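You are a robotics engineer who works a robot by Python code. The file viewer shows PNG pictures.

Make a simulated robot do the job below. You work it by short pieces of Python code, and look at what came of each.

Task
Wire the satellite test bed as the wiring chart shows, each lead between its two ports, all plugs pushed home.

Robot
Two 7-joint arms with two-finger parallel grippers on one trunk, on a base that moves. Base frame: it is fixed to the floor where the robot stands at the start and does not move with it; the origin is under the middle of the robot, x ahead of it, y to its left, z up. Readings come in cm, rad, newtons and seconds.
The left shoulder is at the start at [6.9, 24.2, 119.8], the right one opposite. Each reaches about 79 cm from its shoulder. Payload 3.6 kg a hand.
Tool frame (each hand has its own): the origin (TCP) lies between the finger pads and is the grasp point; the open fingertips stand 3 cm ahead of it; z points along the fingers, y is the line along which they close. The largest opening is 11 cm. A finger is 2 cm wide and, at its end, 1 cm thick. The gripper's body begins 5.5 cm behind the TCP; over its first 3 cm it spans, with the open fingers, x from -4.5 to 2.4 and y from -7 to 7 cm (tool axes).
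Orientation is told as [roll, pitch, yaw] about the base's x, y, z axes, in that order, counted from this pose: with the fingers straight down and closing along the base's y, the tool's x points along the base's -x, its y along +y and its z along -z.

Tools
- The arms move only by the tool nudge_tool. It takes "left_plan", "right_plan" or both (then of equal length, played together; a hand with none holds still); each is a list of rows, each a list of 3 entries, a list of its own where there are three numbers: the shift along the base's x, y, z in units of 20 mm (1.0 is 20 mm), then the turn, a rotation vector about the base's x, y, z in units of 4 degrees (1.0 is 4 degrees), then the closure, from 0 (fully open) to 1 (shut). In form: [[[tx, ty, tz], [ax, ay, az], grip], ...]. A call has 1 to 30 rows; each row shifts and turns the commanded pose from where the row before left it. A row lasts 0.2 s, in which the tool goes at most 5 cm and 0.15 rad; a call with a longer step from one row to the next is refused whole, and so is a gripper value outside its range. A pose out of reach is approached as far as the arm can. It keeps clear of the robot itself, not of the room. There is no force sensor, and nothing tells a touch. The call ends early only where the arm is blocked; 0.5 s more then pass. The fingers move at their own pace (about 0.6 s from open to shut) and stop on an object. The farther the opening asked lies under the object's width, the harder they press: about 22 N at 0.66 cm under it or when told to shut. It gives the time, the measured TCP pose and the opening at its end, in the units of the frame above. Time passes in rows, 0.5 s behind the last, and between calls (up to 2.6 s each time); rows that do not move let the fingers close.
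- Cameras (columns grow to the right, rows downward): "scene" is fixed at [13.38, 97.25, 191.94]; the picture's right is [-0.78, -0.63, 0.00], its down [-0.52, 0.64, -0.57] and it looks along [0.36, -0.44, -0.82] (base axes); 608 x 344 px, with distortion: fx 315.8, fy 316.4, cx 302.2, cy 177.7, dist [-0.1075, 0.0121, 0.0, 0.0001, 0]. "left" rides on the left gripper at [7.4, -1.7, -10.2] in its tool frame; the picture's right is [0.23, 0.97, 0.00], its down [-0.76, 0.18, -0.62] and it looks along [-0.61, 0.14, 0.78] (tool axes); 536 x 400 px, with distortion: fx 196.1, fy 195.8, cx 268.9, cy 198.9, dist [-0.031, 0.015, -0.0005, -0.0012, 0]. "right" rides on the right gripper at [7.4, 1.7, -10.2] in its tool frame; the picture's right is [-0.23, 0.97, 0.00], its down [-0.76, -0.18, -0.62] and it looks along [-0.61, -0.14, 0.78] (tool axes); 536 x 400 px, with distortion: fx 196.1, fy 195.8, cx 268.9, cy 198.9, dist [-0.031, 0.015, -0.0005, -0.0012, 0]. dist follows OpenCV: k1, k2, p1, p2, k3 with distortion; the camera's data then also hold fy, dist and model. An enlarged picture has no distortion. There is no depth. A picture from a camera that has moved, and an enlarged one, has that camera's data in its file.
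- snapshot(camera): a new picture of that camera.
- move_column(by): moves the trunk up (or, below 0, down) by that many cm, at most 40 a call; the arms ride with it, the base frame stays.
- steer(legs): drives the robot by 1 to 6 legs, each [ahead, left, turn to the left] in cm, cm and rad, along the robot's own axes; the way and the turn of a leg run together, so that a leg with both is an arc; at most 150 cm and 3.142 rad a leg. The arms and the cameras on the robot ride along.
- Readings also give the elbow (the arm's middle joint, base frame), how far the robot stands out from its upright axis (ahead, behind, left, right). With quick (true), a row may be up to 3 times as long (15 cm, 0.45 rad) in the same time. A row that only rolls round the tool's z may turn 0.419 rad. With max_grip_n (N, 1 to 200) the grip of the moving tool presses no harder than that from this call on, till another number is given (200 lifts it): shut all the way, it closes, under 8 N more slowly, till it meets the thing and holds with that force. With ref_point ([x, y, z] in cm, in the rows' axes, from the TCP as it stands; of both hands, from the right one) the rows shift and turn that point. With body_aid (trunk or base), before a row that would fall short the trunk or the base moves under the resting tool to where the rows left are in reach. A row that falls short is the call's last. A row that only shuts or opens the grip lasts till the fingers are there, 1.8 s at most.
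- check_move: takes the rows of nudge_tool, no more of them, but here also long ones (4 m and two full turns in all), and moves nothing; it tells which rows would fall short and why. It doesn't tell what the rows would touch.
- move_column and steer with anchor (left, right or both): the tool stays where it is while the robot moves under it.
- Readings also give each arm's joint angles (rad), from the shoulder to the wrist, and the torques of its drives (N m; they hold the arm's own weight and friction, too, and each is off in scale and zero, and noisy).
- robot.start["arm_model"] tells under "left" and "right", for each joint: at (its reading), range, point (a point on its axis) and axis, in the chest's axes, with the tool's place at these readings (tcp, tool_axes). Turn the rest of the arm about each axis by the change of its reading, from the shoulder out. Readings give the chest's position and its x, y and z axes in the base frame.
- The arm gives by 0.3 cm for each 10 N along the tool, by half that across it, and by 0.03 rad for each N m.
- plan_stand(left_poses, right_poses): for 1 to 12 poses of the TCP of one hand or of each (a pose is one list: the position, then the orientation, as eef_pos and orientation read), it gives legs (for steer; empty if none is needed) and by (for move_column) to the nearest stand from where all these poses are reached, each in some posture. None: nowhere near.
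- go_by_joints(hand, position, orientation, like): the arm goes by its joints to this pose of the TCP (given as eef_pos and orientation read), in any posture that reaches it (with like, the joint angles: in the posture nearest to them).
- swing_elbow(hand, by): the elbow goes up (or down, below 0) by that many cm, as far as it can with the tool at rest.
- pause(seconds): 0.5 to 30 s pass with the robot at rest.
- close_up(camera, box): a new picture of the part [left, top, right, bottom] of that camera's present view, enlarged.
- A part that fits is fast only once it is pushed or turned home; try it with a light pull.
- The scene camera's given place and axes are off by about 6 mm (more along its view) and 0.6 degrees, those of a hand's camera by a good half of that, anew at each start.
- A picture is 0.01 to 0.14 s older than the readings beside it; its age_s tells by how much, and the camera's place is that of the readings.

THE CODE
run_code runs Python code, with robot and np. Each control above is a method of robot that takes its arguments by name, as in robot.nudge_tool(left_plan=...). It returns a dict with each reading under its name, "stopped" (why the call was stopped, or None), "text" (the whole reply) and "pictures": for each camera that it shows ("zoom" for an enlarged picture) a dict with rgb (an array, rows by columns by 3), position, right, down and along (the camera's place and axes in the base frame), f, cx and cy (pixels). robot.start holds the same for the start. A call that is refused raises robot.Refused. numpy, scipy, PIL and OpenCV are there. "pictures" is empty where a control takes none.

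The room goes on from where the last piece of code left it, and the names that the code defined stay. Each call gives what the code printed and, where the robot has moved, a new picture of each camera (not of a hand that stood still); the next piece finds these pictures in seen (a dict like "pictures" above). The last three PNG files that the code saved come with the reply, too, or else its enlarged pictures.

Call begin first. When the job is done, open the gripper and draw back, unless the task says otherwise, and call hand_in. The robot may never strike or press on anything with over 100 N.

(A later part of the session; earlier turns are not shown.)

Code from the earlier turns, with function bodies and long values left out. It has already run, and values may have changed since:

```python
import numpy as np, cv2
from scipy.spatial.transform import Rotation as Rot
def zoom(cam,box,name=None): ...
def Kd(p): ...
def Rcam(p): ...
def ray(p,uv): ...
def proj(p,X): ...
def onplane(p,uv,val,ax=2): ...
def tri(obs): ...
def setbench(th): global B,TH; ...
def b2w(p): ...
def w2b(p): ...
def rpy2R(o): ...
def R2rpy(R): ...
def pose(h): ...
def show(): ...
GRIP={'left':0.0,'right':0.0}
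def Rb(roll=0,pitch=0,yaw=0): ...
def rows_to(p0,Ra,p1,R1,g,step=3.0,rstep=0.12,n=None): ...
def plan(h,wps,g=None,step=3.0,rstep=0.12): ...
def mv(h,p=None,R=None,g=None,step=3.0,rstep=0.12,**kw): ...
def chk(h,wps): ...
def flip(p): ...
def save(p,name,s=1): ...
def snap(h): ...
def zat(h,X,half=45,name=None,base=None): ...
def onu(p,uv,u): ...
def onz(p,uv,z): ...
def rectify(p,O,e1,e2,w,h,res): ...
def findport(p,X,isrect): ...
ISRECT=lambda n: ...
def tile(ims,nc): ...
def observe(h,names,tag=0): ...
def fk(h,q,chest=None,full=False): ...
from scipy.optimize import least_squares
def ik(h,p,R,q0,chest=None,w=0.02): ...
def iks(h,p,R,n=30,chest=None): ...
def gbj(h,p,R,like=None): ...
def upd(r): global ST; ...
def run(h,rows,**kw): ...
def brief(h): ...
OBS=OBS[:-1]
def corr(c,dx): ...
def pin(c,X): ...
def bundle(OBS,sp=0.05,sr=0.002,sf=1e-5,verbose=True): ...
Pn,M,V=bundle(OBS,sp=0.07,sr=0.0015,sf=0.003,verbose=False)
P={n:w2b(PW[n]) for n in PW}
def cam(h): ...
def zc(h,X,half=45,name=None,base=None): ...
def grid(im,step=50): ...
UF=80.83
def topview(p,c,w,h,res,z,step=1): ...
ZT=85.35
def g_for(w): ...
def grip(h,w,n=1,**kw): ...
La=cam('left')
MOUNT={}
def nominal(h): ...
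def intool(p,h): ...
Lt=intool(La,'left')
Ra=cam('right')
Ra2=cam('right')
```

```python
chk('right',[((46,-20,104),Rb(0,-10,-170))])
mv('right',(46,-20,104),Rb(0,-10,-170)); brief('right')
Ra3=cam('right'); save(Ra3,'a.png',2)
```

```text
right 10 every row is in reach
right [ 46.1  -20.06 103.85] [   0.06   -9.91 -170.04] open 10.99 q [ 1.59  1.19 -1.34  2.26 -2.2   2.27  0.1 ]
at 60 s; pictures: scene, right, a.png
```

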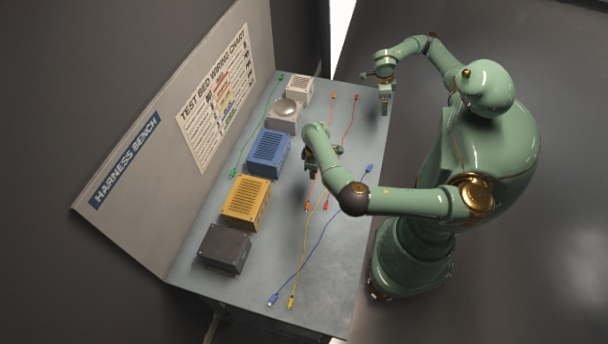

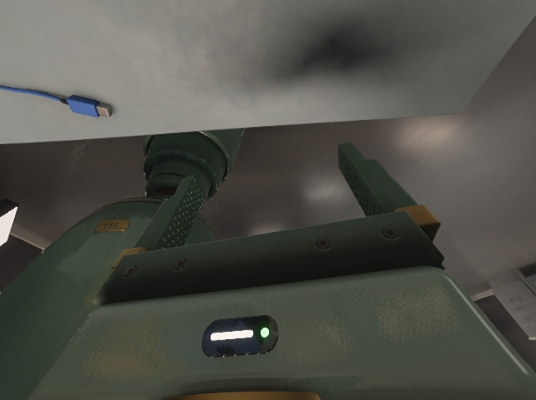

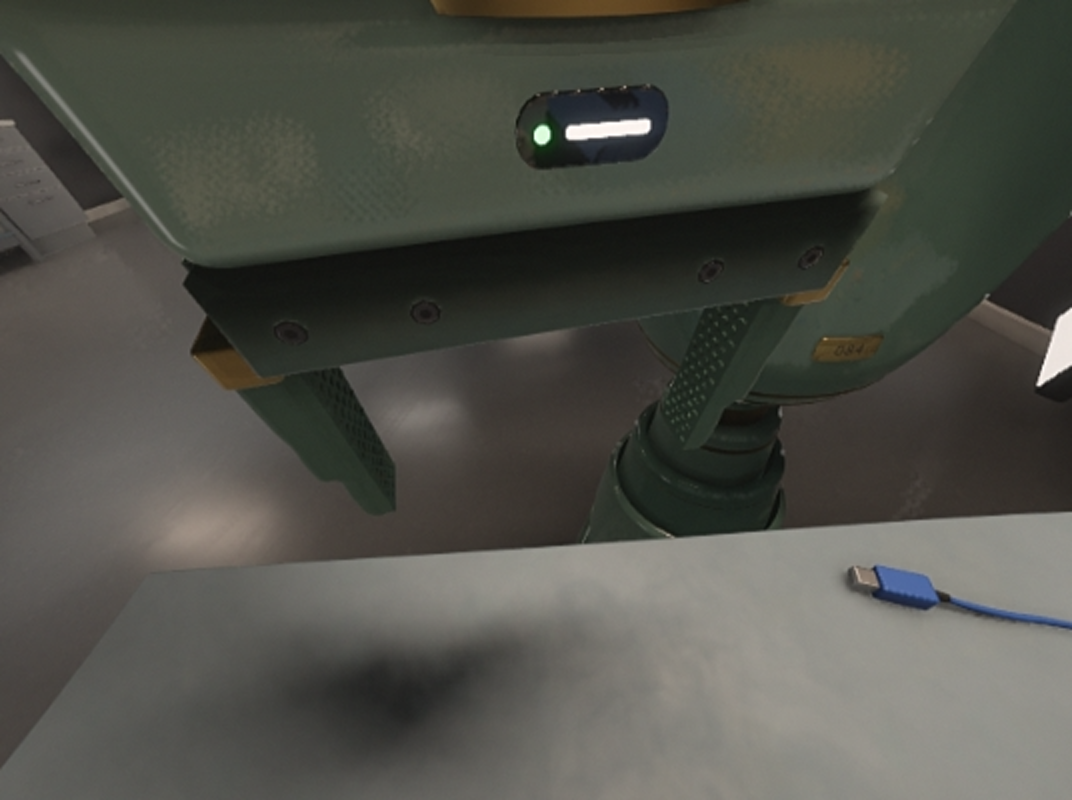

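```python
def axdist(p,uv,c):
    o,v=ray(p,uv); o=w2b(o); v=w2b(v); t=((np.array(c)-o[:2])@v[:2])/(v[:2]@v[:2]); X=o+t*v
    return np.round(X,1),round(np.linalg.norm(X[:2]-c),1)
for uv in [(1072,210),(985,298),(930,345),(880,382),(820,401),(780,415),(784,450),(785,510),(640,325),(660,365),(640,420),(612,455),(585,540)]:
    print(uv,axdist(Ra3,np.array(uv)/2,(11.97,9.12)))
print('edge',onz(Ra3,np.array((148,573))/2,ZT),onz(Ra3,np.array((1070,513))/2,ZT))
Xb=onz(Ra3,np.array((900,588))/2,ZT+.6);print(Xb)
z=zc('right',Xb,45,'a.png')
save(topview(z,Xb,4,2.5,0.0125,ZT+0.6),'b.png')
```

```text
(1072, 210) (array([ 27. ,  19.8, 102.6]), np.float64(18.4))
(985, 298) (array([26.5, 19.7, 95.6]), np.float64(17.9))
(930, 345) (array([25.5, 19.3, 90.1]), np.float64(16.9))
(880, 382) (array([24. , 18.8, 84.1]), np.float64(15.4))
(820, 401) (array([20.3, 16.9, 78.1]), np.float64(11.4))
(780, 415) (array([17.5, 15.1, 73.2]), np.float64(8.1))
(784, 450) (array([19.7, 16.6, 67.9]), np.float64(10.7))
(785, 510) (array([23.6, 18.6, 57.9]), np.float64(15.0))
(640, 325) (array([ 7.5, -3.9, 83.1]), np.float64(13.8))
(660, 365) (array([ 8.1,  0.1, 76.1]), np.float64(9.9))
(640, 420) (array([ 7.8, -1.3, 64. ]), np.float64(11.2))
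(612, 455) (array([ 7.4, -5.2, 54.6]), np.float64(15.0))
(585, 540) (array([ 7.6, -8.9, 23. ]), np.float64(18.5))
edge [ 41.34 -49.78  85.35] [41.24 19.56 85.35]
[46.1   2.95 85.95]
at 60 s; pictures: a.png, b.png
```

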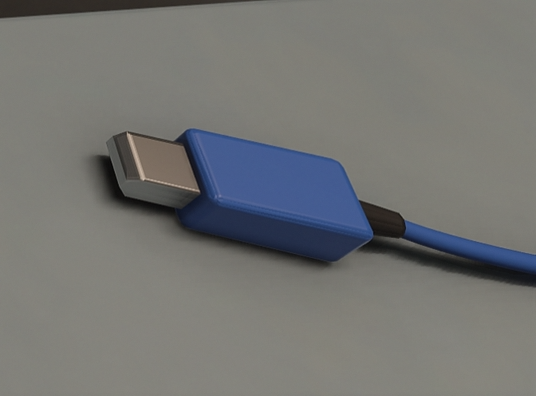

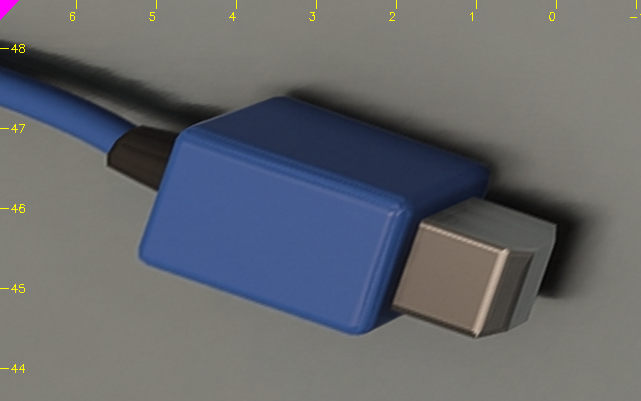

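```python
mv('right',(52,-22,104),Rb(0,-10,-90)); mv('right',(54,-22,104),Rb(0,-20,0)); 
mv('left',(60,22,100),Rb(0,-12,0))
r=upd(robot.steer(legs=[[7,0,0]]))
TILT=12.
def hover_pose(c,yaw,dz,tilt=None,back=0.25):
    "c: housing centre (u,v); TCP pose so that finger tips are dz above the grasp height"
    tilt=TILT if tilt is None else tilt
    R=Rb(0,-tilt,yaw); Rl=B.T@R; a=np.array([np.cos(np.radians(yaw)),np.sin(np.radians(yaw)),0])
    tip=np.array([c[0],c[1],ZT+0.18+0.9*np.sin(np.radians(tilt))+dz])-a*back
    return tip-3*Rl[:,2],R
p,R=hover_pose((66.1,27.0),93.5,4)
chk('left',[(p+[0,0,4],R),(p-[0,0,4],R)])
mv('left',p+[0,0,4],R); mv('left',p,R); show()
La=cam('left'); save(La,'a.png',2)
Za=zc('left',(66.1,27,86.2),45,'b.png')
```

```text
left 13 every row is in reach
left uvz [66.3  26.41 92.51] rpy(b) deg [ -0.11 -12.15  93.23] open 3.47 elbow [ 53.18  47.59 116.83] q [ 1.63  0.57 -1.74  1.75 -2.36  1.92 -0.93]
right uvz [ 60.99 -22.02 104.35] rpy(b) deg [  0.4  -20.05  -0.05] open 10.99 elbow [ 36.21 -44.64 121.48] q [ 1.92  1.31 -1.71  2.31 -2.29  1.66 -2.62]
t 72.7 base [18.61  9.12] 0.41 chest [ 23.73   8.95 120.04] trunk [-31.3, 45.0] out [53.3, 31.0, 45.2, 60.2]
at 73 s; pictures: scene, right, left, a.png, b.png
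```

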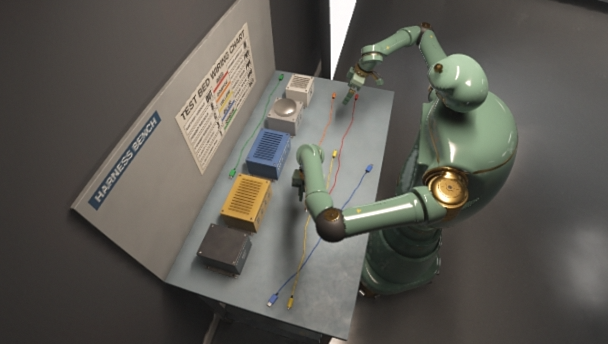

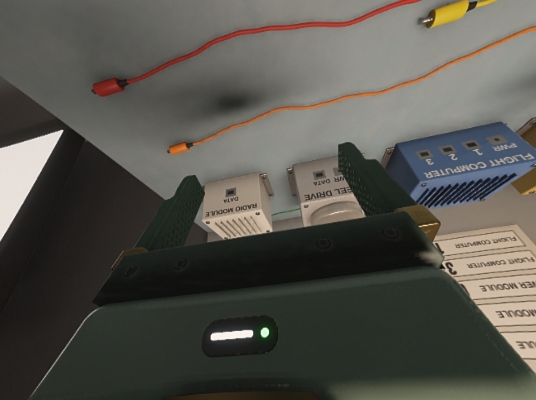

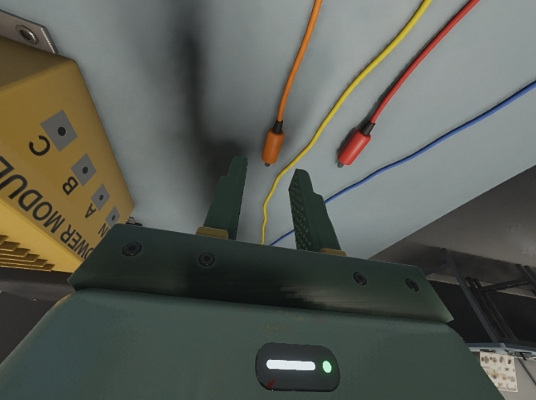

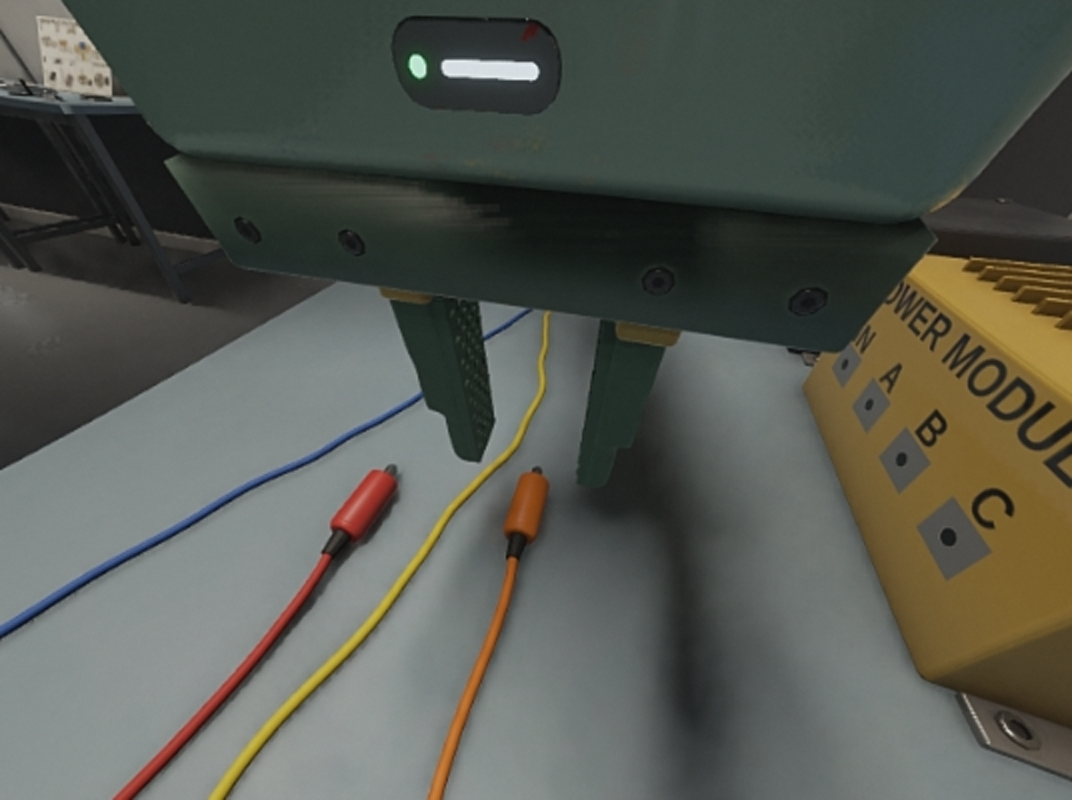

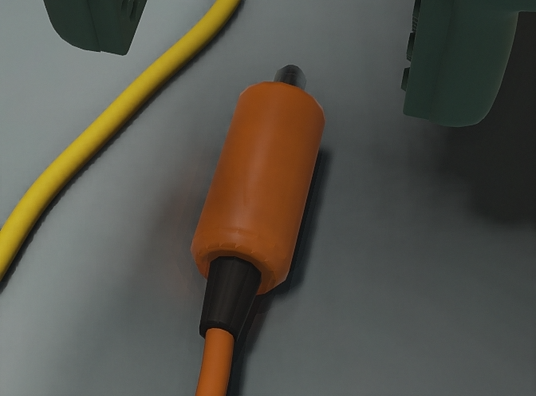

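```python
from scipy.ndimage import map_coordinates, gaussian_filter
DIM={'bar':dict(L=2.9,r=0.82,pl=0.9,pr=0.31),'usb':dict(L=3.0,w=0.9,h=0.7,pl=1.3,pw=0.6,ph=0.4)}
KIND={'orange':'bar','red':'bar','yellow':'bar','blue':'usb','green':'usb'}
def ring(x,r,n=32):
    t=np.arange(n)*2*np.pi/n; return np.c_[np.full(n,x),r*np.cos(t),r*np.sin(t)]
def rect(x,w,h,c=0.0):
    if c==0: return np.array([[x,a*w,b*h] for a,b in((1,1),(1,-1),(-1,-1),(-1,1))])
    return np.array([[x,a*(w-c*i),b*(h-c*j)] for a,b in((1,1),(1,-1),(-1,-1),(-1,1)) for i,j in((0,1),(.3,.3),(1,0))])
def parts(kind,D=None):
    D=D or DIM[kind]; L=D['L']
    if kind=='bar':
        hs=np.vstack([ring(0,D['r']-.03),ring(-.03,D['r']),ring(-L+.16,D['r']),ring(-L,D['r']-.16)])
        pn=np.vstack([ring(0,D['pr']),ring(D['pl']-.2,D['pr']),ring(D['pl'],D['pr']-.17)])
    else:
        c=.12
        hs=np.vstack([rect(0,D['w']-c,D['h']-c),rect(-.3*c,D['w']-.3*c,D['h']-.3*c,.5*c),rect(-c,D['w'],D['h'],c),rect(-L+c,D['w'],D['h'],c),rect(-L+.3*c,D['w']-.3*c,D['h']-.3*c,.5*c),rect(-L,D['w']-c,D['h']-c)])
        pn=np.vstack([rect(0,D['pw'],D['ph']),rect(D['pl']-.25,D['pw'],D['ph']),rect(D['pl'],D['pw']-.15,D['ph']-.15)])
    bt=np.vstack([ring(-L,.43),ring(-L-1,.3)])
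    return hs,pn,bt
def Rpl(x): return Rot.from_euler('xyz',[x[5],-x[4],x[3]],degrees=True).as_matrix()   # x: u,v,z,yaw,tip-up pitch,roll
def pinN(c,Xw):
    Xc=(Xw-c['position'])@Rcam(c).T; return np.c_[c['cx']+c['f']*Xc[:,0]/Xc[:,2],c['cy']+c.get('fy',c['f'])*Xc[:,1]/Xc[:,2]]
def ppx(c,x,pts): return pinN(c,b2w(pts@Rpl(x).T+np.array(x[:3])))
def hull(uv): return uv[cv2.convexHull(uv.astype(np.float32),returnPoints=False)[:,0]]
def score(rgb,col):
    f=gaussian_filter(rgb.astype(float),(0.8,0.8,0))+4; R,G,Bl=f[...,0],f[...,1],f[...,2]; s=R+G+Bl+30
    return {'orange':(R-.5*G-.5*Bl),'red':(R-.5*G-.5*Bl),'yellow':(.5*R+.5*G-Bl),'blue':(Bl-.5*R-.5*G),'green':(G-.5*R-.5*Bl)}[col]/s
def edges(c,x,col,D,rg,sc=None):
    hs,pn,bt=parts(KIND[col],D); H=hull(ppx(c,x,hs)); ctr=H.mean(0); out=[]
    Hb=hull(ppx(c,x,bt)).astype(np.float32); Hp=hull(ppx(c,x,pn)).astype(np.float32)
    camx=(Rpl(x).T@(w2b(c['position'])-np.array(x[:3])))[0]; L=(D or DIM[KIND[col]])['L']
    ts=np.arange(-rg,rg+.01,.5); acc=0
    for a,b in zip(H,np.roll(H,-1,0)):
        l=np.linalg.norm(b-a)
        if l<1e-6: continue
        n=np.array([b[1]-a[1],a[0]-b[0]])/l
        if n@(a-ctr)<0: n=-n
        while acc<l:
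            q=a+(b-a)*acc/l; acc+=4
            if camx<-L and cv2.pointPolygonTest(Hb,tuple(map(float,q)),True)>-5: continue
            if camx>0 and cv2.pointPolygonTest(Hp,tuple(map(float,q)),True)>-5: continue
            if not(rg<q[0]<sc.shape[1]-rg and rg<q[1]<sc.shape[0]-rg): continue
            pts=q+ts[:,None]*n; v=map_coordinates(sc,[pts[:,1],pts[:,0]],order=1); g=v[:-4]-v[4:]
            i=int(np.argmax(g))
            if g[i]>0.02: out.append((pts[i+2],n))
        acc-=l
    return out
def fitplug(cams,col,x0,free=(0,1,3),dims=(),rgs=(25,12,6,4),verbose=True,prior=None):
    x=np.array(x0,float); D=dict(DIM[KIND[col]]); scs=[score(c['rgb'],col) for c in cams]; free=list(free)
    for rg in rgs:
        E=[edges(c,x,col,D,rg,s) for c,s in zip(cams,scs)]
        E=[(np.array([e[0] for e in Ei]).reshape(-1,2),np.array([e[1] for e in Ei]).reshape(-1,2)) for Ei in E]
        def un(y):
            xx=x.copy(); xx[free]=y[:len(free)]; DD=dict(D); DD.update(zip(dims,y[len(free):])); return xx,DD
        def f(y):
            xx,DD=un(y); hs=parts(KIND[col],DD)[0]; r=[]
            for c,(q,n) in zip(cams,E):
                if len(q): r.append((q*n).sum(1)-(ppx(c,xx,hs)@n.T).max(0))
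            if prior is not None: r.append(((xx-np.array(x0))/np.array(prior))[free])
            return np.concatenate(r)
        s=least_squares(f,np.r_[x[free],[D[d] for d in dims]],loss='cauchy',f_scale=max(1,rg/5),diff_step=None,x_scale='jac')
        x,D=un(s.x)
    if verbose: print(col,'fit',x,{d:round(D[d],3) for d in dims},'n',len(s.fun),'med',round(float(np.median(abs(s.fun))),2))
    return x,D
def overlay(c,x,col,D=None,ports=(),s=1):
    im=c['rgb'].copy()
    if s!=1: im=cv2.resize(im,None,fx=s,fy=s,interpolation=cv2.INTER_CUBIC)
    T=lambda uv:np.round(((uv+.5)*s-.5)*8).astype(np.int32)
    if x is not None:
        for pts in parts(KIND[col],D): cv2.polylines(im,[T(hull(ppx(c,x,pts)))],True,(0,255,255),1,cv2.LINE_AA,3)
    for n in ports:
        for pts in ((rect(0,.7,.5) if ISRECT(n) else ring(0,.36)),rect(0,1.12,.98)):
            cv2.polylines(im,[T(pinN(c,b2w(pts+P[n])))],True,(255,0,255),1,cv2.LINE_AA,3)
    return im
x,D=fitplug([Za],'orange',[66.0,28.4,ZT+.82,93.5,0,0],dims=('L','r'))
Zs=zc('scene',(66.1,27,86.2),50)
save(overlay(Za,x,'orange',D,s=2),'a.png')
for n in ('pwC','pwB'):
    z=zc('left',P[n],45); q,s_,ar,vis=findport(z,P[n],False); print(n,onu(z,q,UF)-P[n],s_)
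```

```text
orange fit [65.98 28.36 86.17 94.72  0.    0.  ] {'L': np.float64(2.944), 'r': np.float64(0.713)} n 121 med 0.48
pwC [0.01 0.08 0.03] 0.8101107478141785
pwB [0.01 0.07 0.05] 0.8017981648445129
at 73 s; pictures: a.png
```

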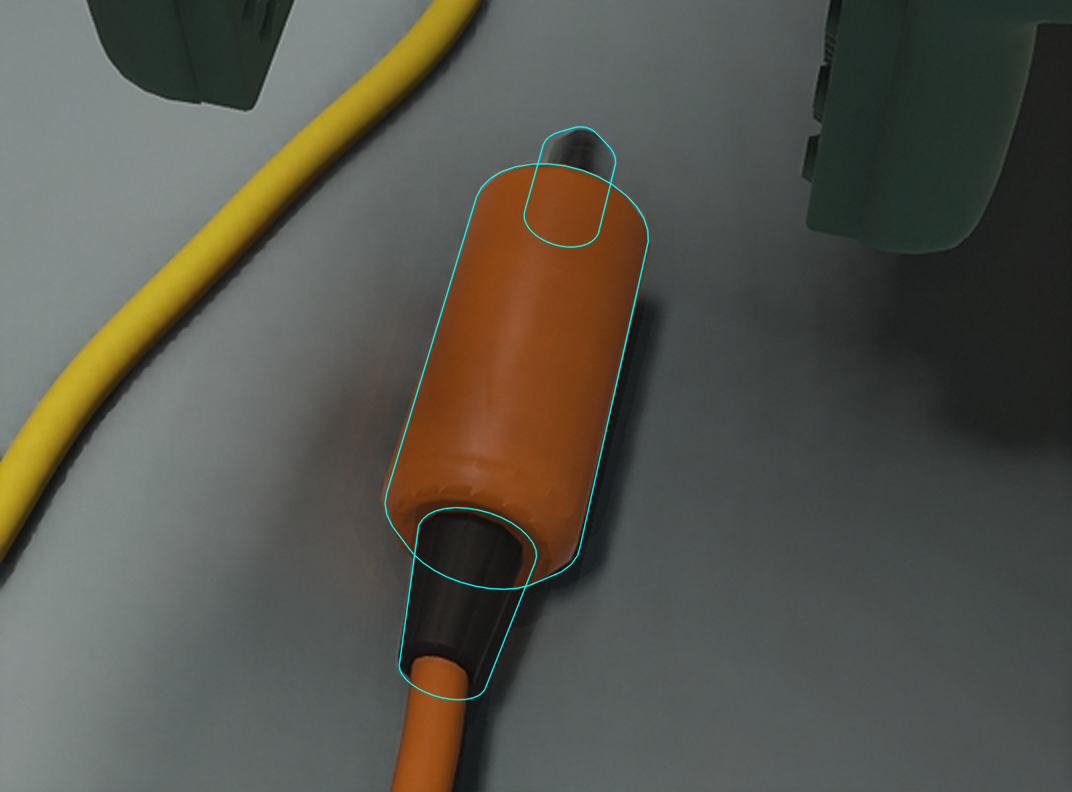

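```python
DIM['bar'].update(L=3.0,r=0.71,pr=0.29)
x,D=fitplug([Za],'orange',[65.98,28.4,ZT+.71,94.7,0,0])
def centre(x): return np.array(x[:3])+Rpl(x)@np.array([-1.5,0,0])
XP=x.copy()
p,R=hover_pose(centre(x),x[3],1.6)
mv('left',p,R,g=g_for(2.6),step=1.5)
p,R=hover_pose(centre(x),x[3],0)
mv('left',p,R,step=0.6); brief('left'); print(p)
Zb=zc('left',centre(x),55)
x2,D=fitplug([Zb],'orange',x,rgs=(12,6,4))
x3,D=fitplug([Za,Zb],'orange',x,free=(0,1,2,3),rgs=(12,6,4))
save(overlay(Zb,x2,'orange',s=2),'a.png')
```

```text
orange fit [65.88 28.46 86.06 97.97  0.    0.  ] {} n 120 med 1.39
left [66.14 26.09 88.78] [  0.17 -11.8   98.22] open 2.53 q [ 1.54  0.54 -1.74  1.68 -2.39  1.86 -0.84]
[66.21 26.11 88.65]
orange fit [65.92 28.53 86.06 96.75  0.    0.  ] {} n 108 med 1.78
orange fit [65.95 28.38 86.16 96.68  0.    0.  ] {} n 229 med 1.58
at 74 s; pictures: scene, left, a.png
```

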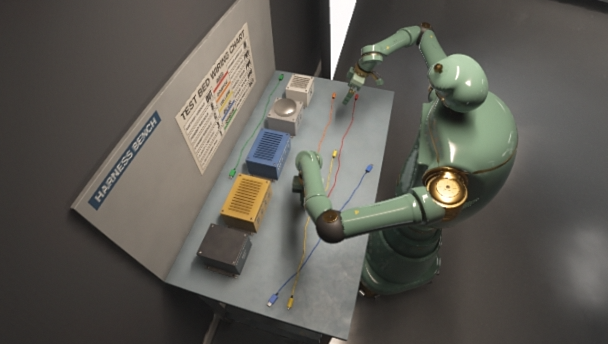

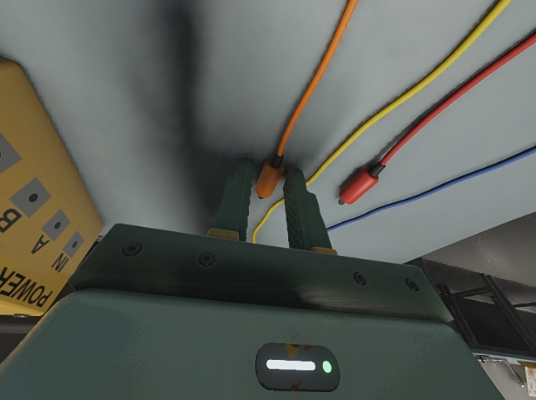

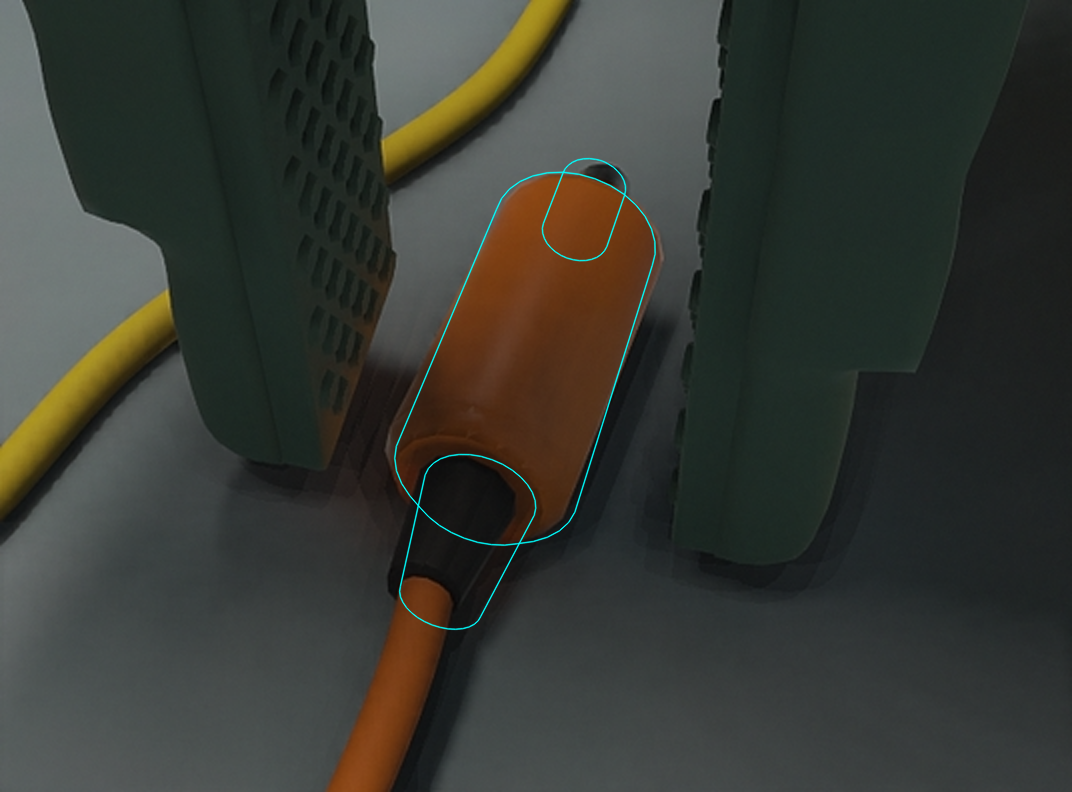

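```python
x3,D=fitplug([Za,Zb],'orange',[65.98,28.4,ZT+.75,94.5,0,0],free=(0,1,2,3),dims=('L','r'),rgs=(12,6,4))
DIM['bar'].update(r=0.75,L=3.0)
x2,D=fitplug([Zb],'orange',x3,free=(0,1,2,3),rgs=(12,6,4))
x1,D=fitplug([Za],'orange',x3,free=(0,1,2,3),rgs=(12,6,4))
def nud(h,d=(0,0,0),rot=(0,0,0),n=1,g=None,**kw):
    "relative move in bench axes: cm, degrees"
    g=GRIP[h] if g is None else g
    return run(h,[[(b2w(d)/2/n).tolist(),(b2w(rot)/4/n).tolist(),float(g)]]*n,**kw)
nud('left',(0,0,-0.05),(0,0,-3.5),2)
Zb=zc('left',centre(x),55)
x2,D=fitplug([Zb],'orange',x2,free=(0,1,3),rgs=(12,6,4))
a=overlay(Zb,x2,'orange')
grip('left',0); brief('left')
Zc=zc('left',centre(x),55)
nud('left',(0,0,3),n=4); brief('left')
Zd=zc('left',centre(x)+[0,0,3],55)
save(tile([a,Zc['rgb'],Zd['rgb']],3),'a.png')
```

```text
orange fit [65.96 28.5  86.   94.22  0.    0.  ] {'L': np.float64(2.942), 'r': np.float64(0.734)} n 229 med 0.6
orange fit [65.85 28.87 85.7  94.76  0.    0.  ] {} n 107 med 0.69
orange fit [65.9  28.72 85.7  94.31  0.    0.  ] {} n 121 med 0.51
orange fit [65.85 28.63 85.7  94.83  0.    0.  ] {} n 108 med 0.53
left [66.14 26.11 88.8 ] [ -0.11 -11.86  94.55] open 1.36 q [ 1.55  0.55 -1.75  1.7  -2.4   1.85 -0.88]
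left [66.19 26.05 91.75] [ -0.11 -11.86  94.55] open 1.36 q [ 1.61  0.56 -1.74  1.74 -2.36  1.9  -0.9 ]
at 77 s; pictures: scene, left, a.png
```

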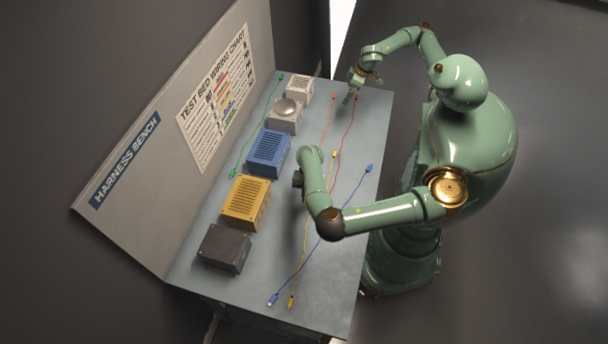

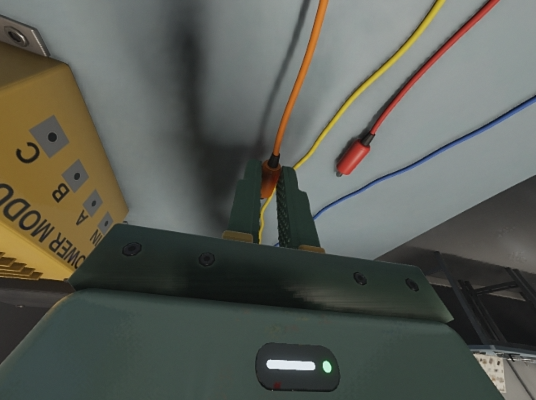

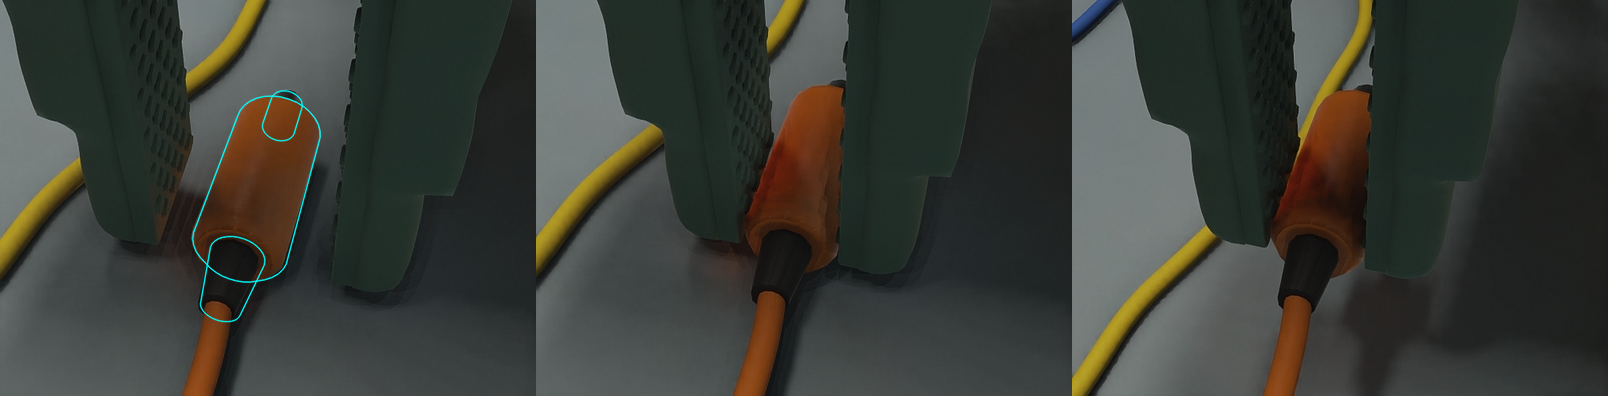

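```python
HOLD={}
def sethold(h,x,tp,tR,col,center=True):
    "plug pose in the tool frame"
    Rl=B.T@tR; t=Rl.T@(np.array(x[:3])-w2b(tp)); Rr=Rl.T@Rpl(x)
    if center:
        t[1]=0; a=Rr[:,0].copy(); a[1]=0; a/=np.linalg.norm(a); y=np.array([0,1.,0]); Rr=np.c_[a,y,np.cross(a,y)]
    HOLD[h]=dict(t=t,R=Rr,col=col); print('hold',t,'axis',Rr[:,0],'tilt',round(np.degrees(np.arctan2(Rr[2,0],-Rr[0,0])),2))
def R2x(R):
    e=Rot.from_matrix(R).as_euler('xyz',degrees=True); return [e[2],-e[1],e[0]]
def plugx(h,tp=None,tR=None):
    if tp is None: tp,tR=pose(h)
    Rl=B.T@tR; return np.r_[w2b(tp)+Rl@HOLD[h]['t'],R2x(Rl@HOLD[h]['R'])]
def tool_for(h,x):
    Rl=Rpl(x)@HOLD[h]['R'].T; return np.array(x[:3])-Rl@HOLD[h]['t'],B@Rl
sethold('left',[65.96,28.5,86.03,94.55,0,0],b2w([66.14,26.1,88.78]),Rb(0,-11.86,94.55),'orange')
tgt=lambda n,gap,dz=0:[UF-gap,P[n][1],P[n][2]+dz,0,0,0]
p1,R1_=tool_for('left',[70,30,91,45,0,0]); p2,R2_=tool_for('left',tgt('pwB',3.5,0.5))
chk('left',[(p1,R1_),(p2,R2_)])
def helper_pose(h,v,dv=15,u=69.5,z=95,yaw=55,pitch=-35):
    s=1 if h=='right' else -1
    return np.array([u,v-s*dv,z]),Rb(0,pitch,s*yaw)
hp,hR=helper_pose('right',P['pwB'][1])
chk('right',[(hp+[-3,-8,6],Rb(0,-30,30)),(hp,hR)])
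run('left',plan('left',[(p1,R1_),(p2,R2_)],step=2,rstep=0.1)); brief('left'); print(plugx('left'))
```

```text
hold [-1.79  0.    3.19] axis [-0.98  0.    0.21] tilt 11.86
left 12 every row is in reach
right 10 every row is in reach
left [74.98 31.9  92.2 ] [ -0.06 -11.97   0.35] open 1.34 q [ 1.72  0.7  -1.87  1.58 -2.12  1.35 -2.58]
[77.39 31.91 89.45  0.34  0.11 -0.06]
at 81 s; pictures: scene, left
```

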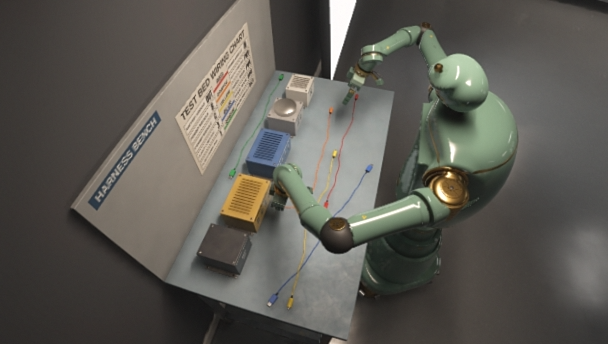

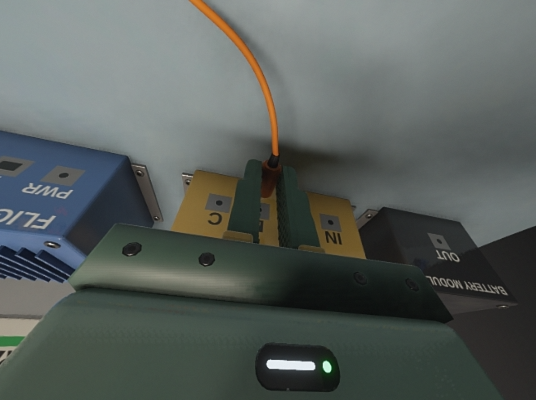

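```python
run('right',plan('right',[(hp+[-3,-8,6],Rb(0,-30,30)),(hp,hR)])); brief('right'); brief('left')
def look(h,n,half_o=55,half_h=45,helper=True):
    o='right' if h=='left' else 'left'; x=plugx(h)
    Zo=zc(h,np.array(x[:3])+[-0.8,0,0],half_o)
    Zh=zc(o,np.array(x[:3])+[-0.5,0,0],half_h) if helper else None
    return Zo,Zh,x
Zo,Zh,x=look('left','pwB')
save(overlay(Zo,x,'orange',ports=['pwB','pwC','pwA'],s=2),'a.png');save(overlay(Zh,x,'orange',ports=['pwB','pwC','pwA'],s=2),'b.png')
```

```text
right [69.64 17.08 94.88] [ -0.06 -34.84  54.96] open 10.99 q [ 1.62  0.22 -1.76  1.64 -2.29  0.99 -2.77]
left [74.96 31.88 92.22] [ -0.06 -11.97  -0.1 ] open 1.34 q [ 1.72  0.7  -1.88  1.58 -2.12  1.35 -2.59]
at 84 s; pictures: scene, right, a.png, b.png
```

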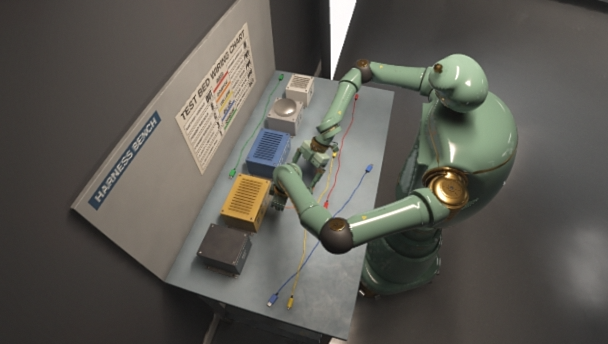

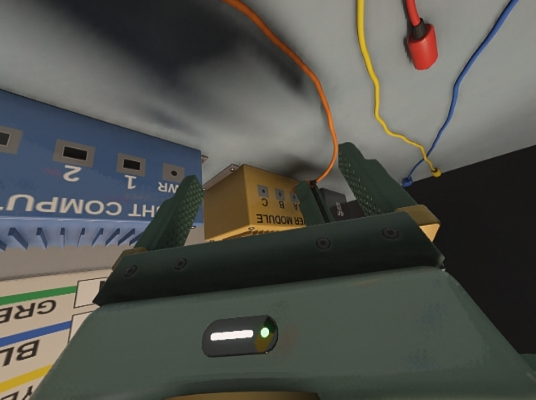

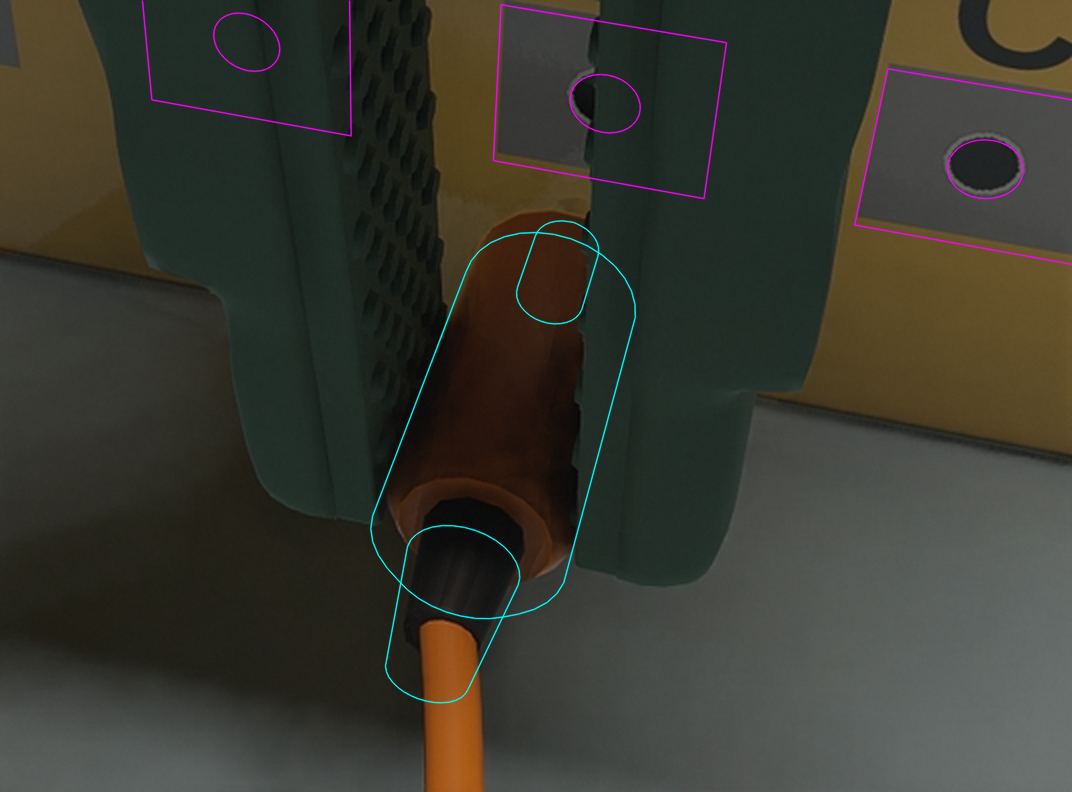

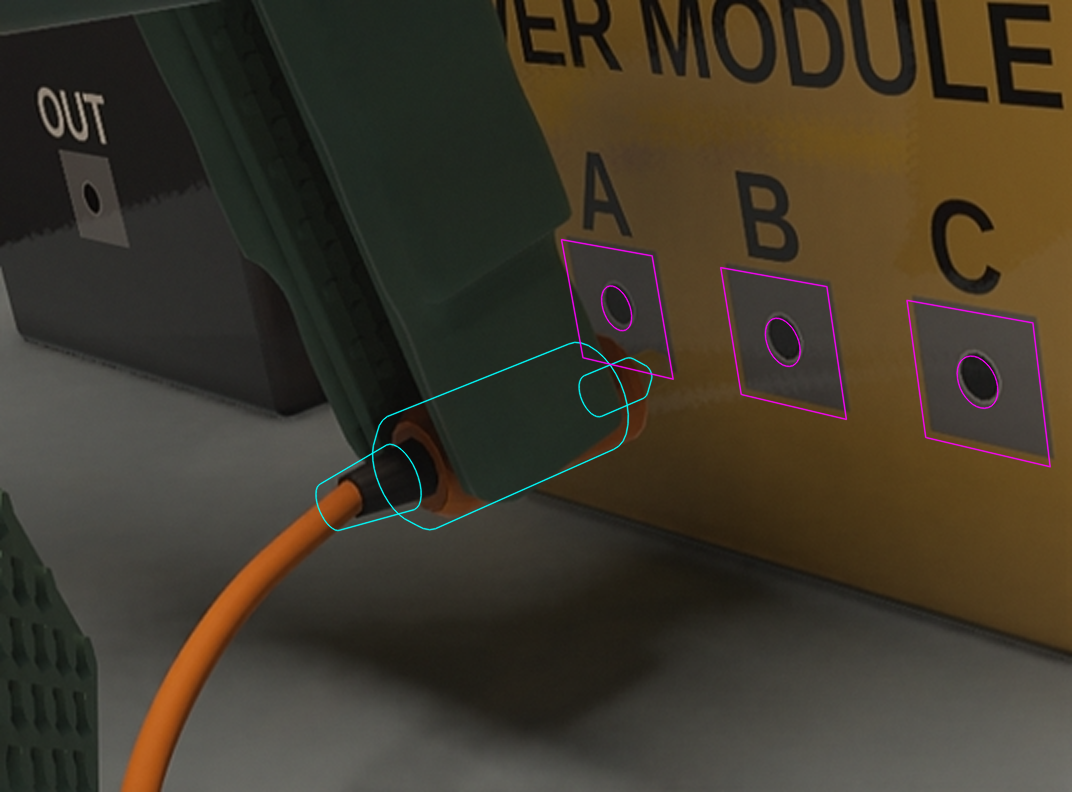

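```python
def enh(im,gam=0.6,gain=1.25): return np.clip(255*gain*(im/255.)**gam-25,0,255).astype(np.uint8)
def crop(c,X,half=110,s=4):
    uv=pinN(c,b2w([X]))[0]; H,W=c['rgb'].shape[:2]; hw,hh=half,int(half*.75)
    x0=int(np.clip(uv[0]-hw,0,W-2*hw)); y0=int(np.clip(uv[1]-hh,0,H-2*hh))
    q=dict(c); q['rgb']=cv2.resize(c['rgb'][y0:y0+2*hh,x0:x0+2*hw],None,fx=s,fy=s,interpolation=cv2.INTER_CUBIC)
    q['f']=c['f']*s; q['fy']=c.get('fy',c['f'])*s; q['cx']=(c['cx']-x0+.5)*s-.5; q['cy']=(c['cy']-y0+.5)*s-.5
    return q
Co=crop(Zo,x[:3]+[-1.5,0,0],200,2.5); Ch=crop(Zh,x[:3]+[-1,0,0],125,4)
save(grid(enh(Co['rgb'])),'a.png'); save(grid(enh(Ch['rgb'])),'b.png')
```

```text
at 84 s; pictures: a.png, b.png
```

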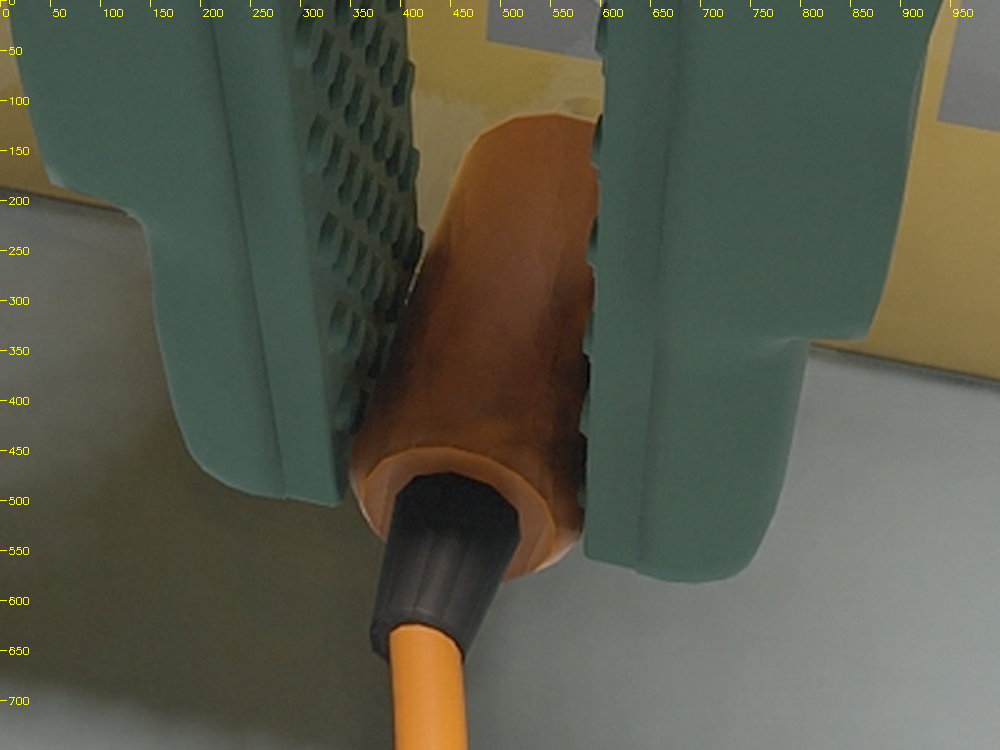

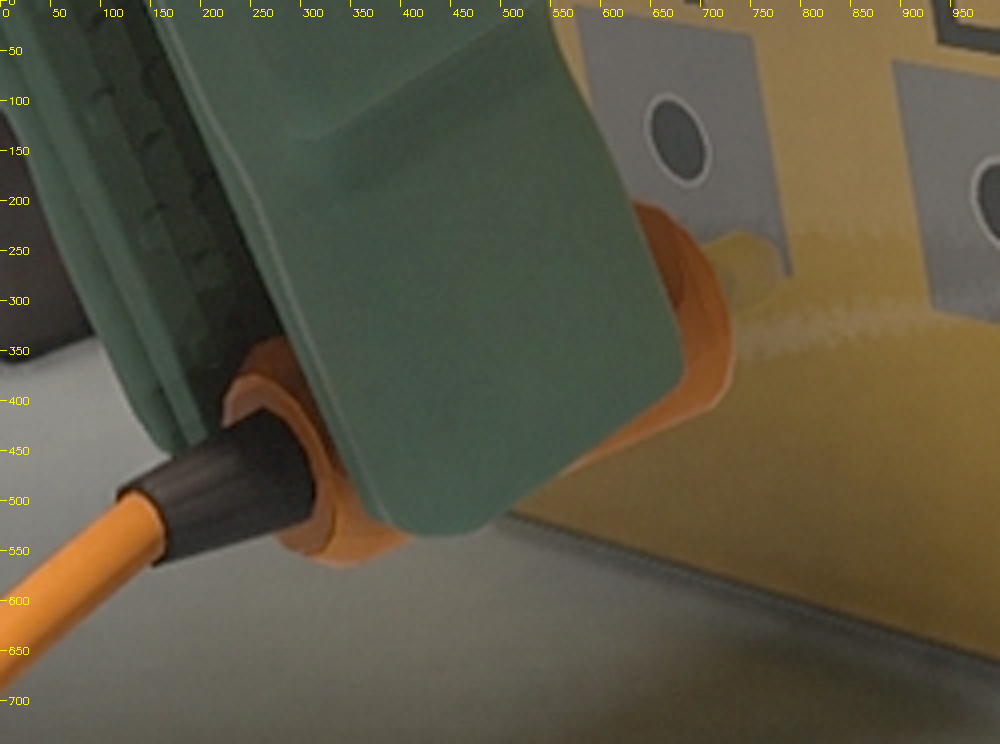

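```python
from scipy.optimize import minimize
def shift(c,d,tp):
    q=dict(c); Rv=Rot.from_rotvec(d[3:]).as_matrix()
    q['position']=tp+Rv@(c['position']-tp)+d[:3]; q['right'],q['down'],q['along']=Rcam(c)@Rv.T; return q
def fingermask(rgb):
    f=gaussian_filter(rgb.astype(float),(1,1,0))+2; R,G,Bl=f[...,0],f[...,1],f[...,2]
    return (G>R*1.03)&(G>Bl*1.04)&(G<R*1.9+4)&(f.sum(2)<200)
PLUGGED={}
def register(h,near,nmax=3,extra=None):
    base=snap(h); obs=[]; tp=pose(h)[0]; cb=corr(flip(base),M[h])
    for n in sorted(P,key=lambda n:np.linalg.norm(P[n]-np.array(near))):
        if n in PLUGGED: continue
        uv=proj(base,b2w(P[n])); d=b2w(P[n])-base['position']
        if d@base['along']<=0.55*np.linalg.norm(d) or not(15<uv[0]<520 and 15<uv[1]<238): continue
        if findport(cb,P[n],ISRECT(n))[1]<0.45: continue
        z=zc(h,P[n],45,base=base); q,sc,ar,vis=findport(z,P[n],ISRECT(n))
        if sc>0.72 and abs(ar/(1.15 if ISRECT(n) else 0.335)-1)<0.12: obs.append((n,z,q))
        if len(obs)>=nmax: break
    def f(d): return np.r_[np.concatenate([(pin(shift(z,d,tp),b2w(P[n]))-q)/1.0 for n,z,q in obs]+[[]]),d/np.array([.08]*3+[.0012]*3)]
    s=least_squares(f,np.zeros(6),x_scale='jac',loss='soft_l1',f_scale=2)
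    print(' reg',h,[o[0] for o in obs],w2b(s.x[:3]),'res',np.round(s.fun[:-6],1))
    return lambda c:shift(c,s.x,tp)
def samples(c,x,col,fm,step=3,usepin=True):
    kind=KIND[col]; hs,pn,bt=parts(kind); D=DIM[kind]
    Hs=[hull(ppx(c,x,q)) for q in (hs,pn,bt)]; H32=[h.astype(np.float32) for h in Hs]
    camx=(Rpl(x).T@(w2b(c['position'])-np.array(x[:3])))[0]; out=[]
    cab=ppx(c,x,np.array([[-D['L']-1.1,0,0]]))[0]; scl=c['f']/np.linalg.norm(w2b(c['position'])-np.array(x[:3]))
    occ={0:[2] if camx<-D['L'] else ([1] if camx>0 else []),1:[0] if camx<0 else [],2:[0] if camx>-D['L'] else []}
    for k,H in enumerate(Hs):
        if k==1 and not usepin: continue
        ctr=H.mean(0); acc=0
        for a,b in zip(H,np.roll(H,-1,0)):
            l=np.linalg.norm(b-a)
            if l<1e-6: continue
            n=np.array([b[1]-a[1],a[0]-b[0]])/l
            if n@(a-ctr)<0: n=-n
            while acc<l:
                q=a+(b-a)*acc/l; acc+=step; qi=q-4*n
                if not(8<q[0]<fm.shape[1]-8 and 8<q[1]<fm.shape[0]-8): continue
                if any(cv2.pointPolygonTest(H32[j],tuple(map(float,q)),True)>-2 for j in occ[k]): continue
                if k==2 and np.linalg.norm(q-cab)<0.3*scl: continue
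                if k==0 and camx>-D['L'] and cv2.pointPolygonTest(H32[2],tuple(map(float,q)),True)>-2 and False: continue
                if fm[int(qi[1]),int(qi[0])]: continue
                out.append((k,q,n))
            acc-=l
    return out
def grads(c,sig):
    f=np.log(c['rgb'].astype(float)+12); f=gaussian_filter(f,(sig,sig,0)); m=f.mean(2,keepdims=True); f=m*0.6+(f-m)*2
    return np.gradient(f,axis=1),np.gradient(f,axis=0)
def fingerhulls(c,h,w):
    tp,tR=pose(h); out=[]
    for s in (1,-1):
        pts=np.array([[a*xx,s*(w/2+b),z] for a in(1,-1) for (xx,b,z) in((.85,0,3),(.85,.6,3),(.9,.9,2.6),(1,1,0),(1,0,0),(1.1,1.4,-5),(1.1,0,-5))])
        out.append(hull(pinN(c,tp+pts@tR.T)))
    return out
def fit2(cams,col,x0,free=(0,1,2,3,4),prior=(.4,.3,.3,2,5,3),coarse=0.6,usepin=True,verbose=True):
    x0=np.array(x0,float); x=x0.copy(); free=list(free); kind=KIND[col]; PT=parts(kind)
    FM=[cv2.morphologyEx(fingermask(c['rgb']).astype(np.uint8),cv2.MORPH_OPEN,np.ones((5,5))) >0 for c in cams]
    if coarse:
        G=[grads(c,2.5) for c in cams]; best=None
        SS=[samples(c,x,col,np.zeros_like(fm),4,False) for c,fm in zip(cams,FM)]
        ax=[np.arange(-coarse,coarse+.01,.06) if i in free else np.zeros(1) for i in range(3)]
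        Dg=np.stack(np.meshgrid(*ax,indexing='ij'),-1).reshape(-1,3); tot=np.zeros(len(Dg))
        for c,(gx,gy),Sm,fm in zip(cams,G,SS,FM):
            q=np.array([s[1] for s in Sm]); n=np.array([s[2] for s in Sm]); kk=np.array([s[0] for s in Sm]); cc=centre(x)
            sh=pinN(c,b2w(cc+Dg))-pinN(c,b2w([cc])); Q=q[None]+sh[:,None]
            ix=np.clip(np.round(Q[...,0]).astype(int),0,fm.shape[1]-1); iy=np.clip(np.round(Q[...,1]).astype(int),0,fm.shape[0]-1)
            v=np.linalg.norm(gx[iy,ix]*n[None,:,:1]+gy[iy,ix]*n[None,:,1:],axis=2)
            Qi=Q-5*n[None]; jx=np.clip(np.round(Qi[...,0]).astype(int),0,fm.shape[1]-1); jy=np.clip(np.round(Qi[...,1]).astype(int),0,fm.shape[0]-1)
            tot+=(np.minimum(v,0.1)*~fm[jy,jx]).mean(1)
        x[:3]+=Dg[np.argmax(tot*(1-0.05*(Dg**2).sum(1)/coarse**2))]
    G=[grads(c,1.0) for c in cams]
    for rg in (7,5,3,2.5):
        E=[]
        for c,(gx,gy),fm in zip(cams,G,FM):
            Sm=samples(c,x,col,fm,3,usepin); ts=np.arange(-rg,rg+.01,.25)
            q=np.array([s[1] for s in Sm]); n=np.array([s[2] for s in Sm]); kk=np.array([s[0] for s in Sm])
            Q=q[:,None]+ts[None,:,None]*n[:,None]
            v=np.sqrt(sum((map_coordinates(gx[...,j],[Q[...,1],Q[...,0]],order=1)*n[:,:1]+map_coordinates(gy[...,j],[Q[...,1],Q[...,0]],order=1)*n[:,1:])**2 for j in range(3)))
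            i=v.argmax(1); ok=(v.max(1)>0.04)&(i>0)&(i<len(ts)-1)
            E.append((Q[np.arange(len(q)),i][ok],n[ok],kk[ok]))
        def f(y):
            xx=x.copy(); xx[free]=y; r=[]
            for c,(q,n,kk) in zip(cams,E):
                sup=np.stack([(ppx(c,xx,pt)@n.T).max(0) for pt in PT]); r.append((q*n).sum(1)-sup[kk,np.arange(len(kk))])
            return np.concatenate(r+[((xx-x0)/np.array(prior))[free]*2])
        s=least_squares(f,x[free],loss='soft_l1',f_scale=1.0,x_scale='jac'); x[free]=s.x
    if verbose: print(col,'fit2',x,'d',x-x0,'n',[len(e[0]) for e in E],'med',round(float(np.median(abs(s.fun))),2))
    return x
DIM['bar'].update(r=0.745,L=3.0)
def parts(kind,D=None):
    D=D or DIM[kind]; L=D['L']
    if kind=='bar':
        hs=np.vstack([ring(0,D['r']),ring(-L+.2,D['r']),ring(-L,D['r']-.15)])
        pn=np.vstack([ring(0,D['pr']),ring(D['pl']-.2,D['pr']),ring(D['pl'],D['pr']-.17)])
    else:
        c=.12
        hs=np.vstack([rect(0,D['w']-c,D['h']-c),rect(-.3*c,D['w']-.3*c,D['h']-.3*c,.5*c),rect(-c,D['w'],D['h'],c),rect(-L+c,D['w'],D['h'],c),rect(-L+.3*c,D['w']-.3*c,D['h']-.3*c,.5*c),rect(-L,D['w']-c,D['h']-c)])
        pn=np.vstack([rect(0,D['pw'],D['ph']),rect(D['pl']-.25,D['pw'],D['ph']),rect(D['pl'],D['pw']-.15,D['ph']-.15)])
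    bt=np.vstack([ring(-L,D.get('b0',.41)),ring(-L-D.get('bl',1.0),D.get('b1',.28))])
    return hs,pn,bt
ro=register('left',x[:3]); rh=register('right',x[:3])
Zo2,Zh2=ro(Zo),rh(Zh)
xf=fit2([Zo2,Zh2],'orange',x)
def panel(cams,xf,col,ports,name='a.png',half=(170,130)):
    ims=[]
    for c,hf in zip(cams,half):
        C=crop(c,np.array(xf[:3])+Rpl(xf)@np.array([-1.0,0,0]),hf,330/hf); C['rgb']=enh(C['rgb']); ims.append(overlay(C,xf,col,ports=ports))
    save(tile(ims,2),name)
panel([Zo2,Zh2],xf,'orange',['pwB','pwA'])
```

```text
reg left ['pwC', 'pwI', 'fcP'] [-0.08 -0.01 -0.  ] res [ 0.3  0.2 -0.3 -0.  -0.  -0. ]
 reg right ['pwB', 'pwC', 'fcP'] [-0.03  0.02 -0.06] res [ 0.1 -0.2 -0.   0.  -0.1  0.3]
orange fit2 [77.61 31.86 89.44 -0.13 -0.14 -0.06] d [ 0.24 -0.02 -0.04 -0.02 -0.25  0.  ] n [153, 101] med 0.75
at 84 s; pictures: a.png
```

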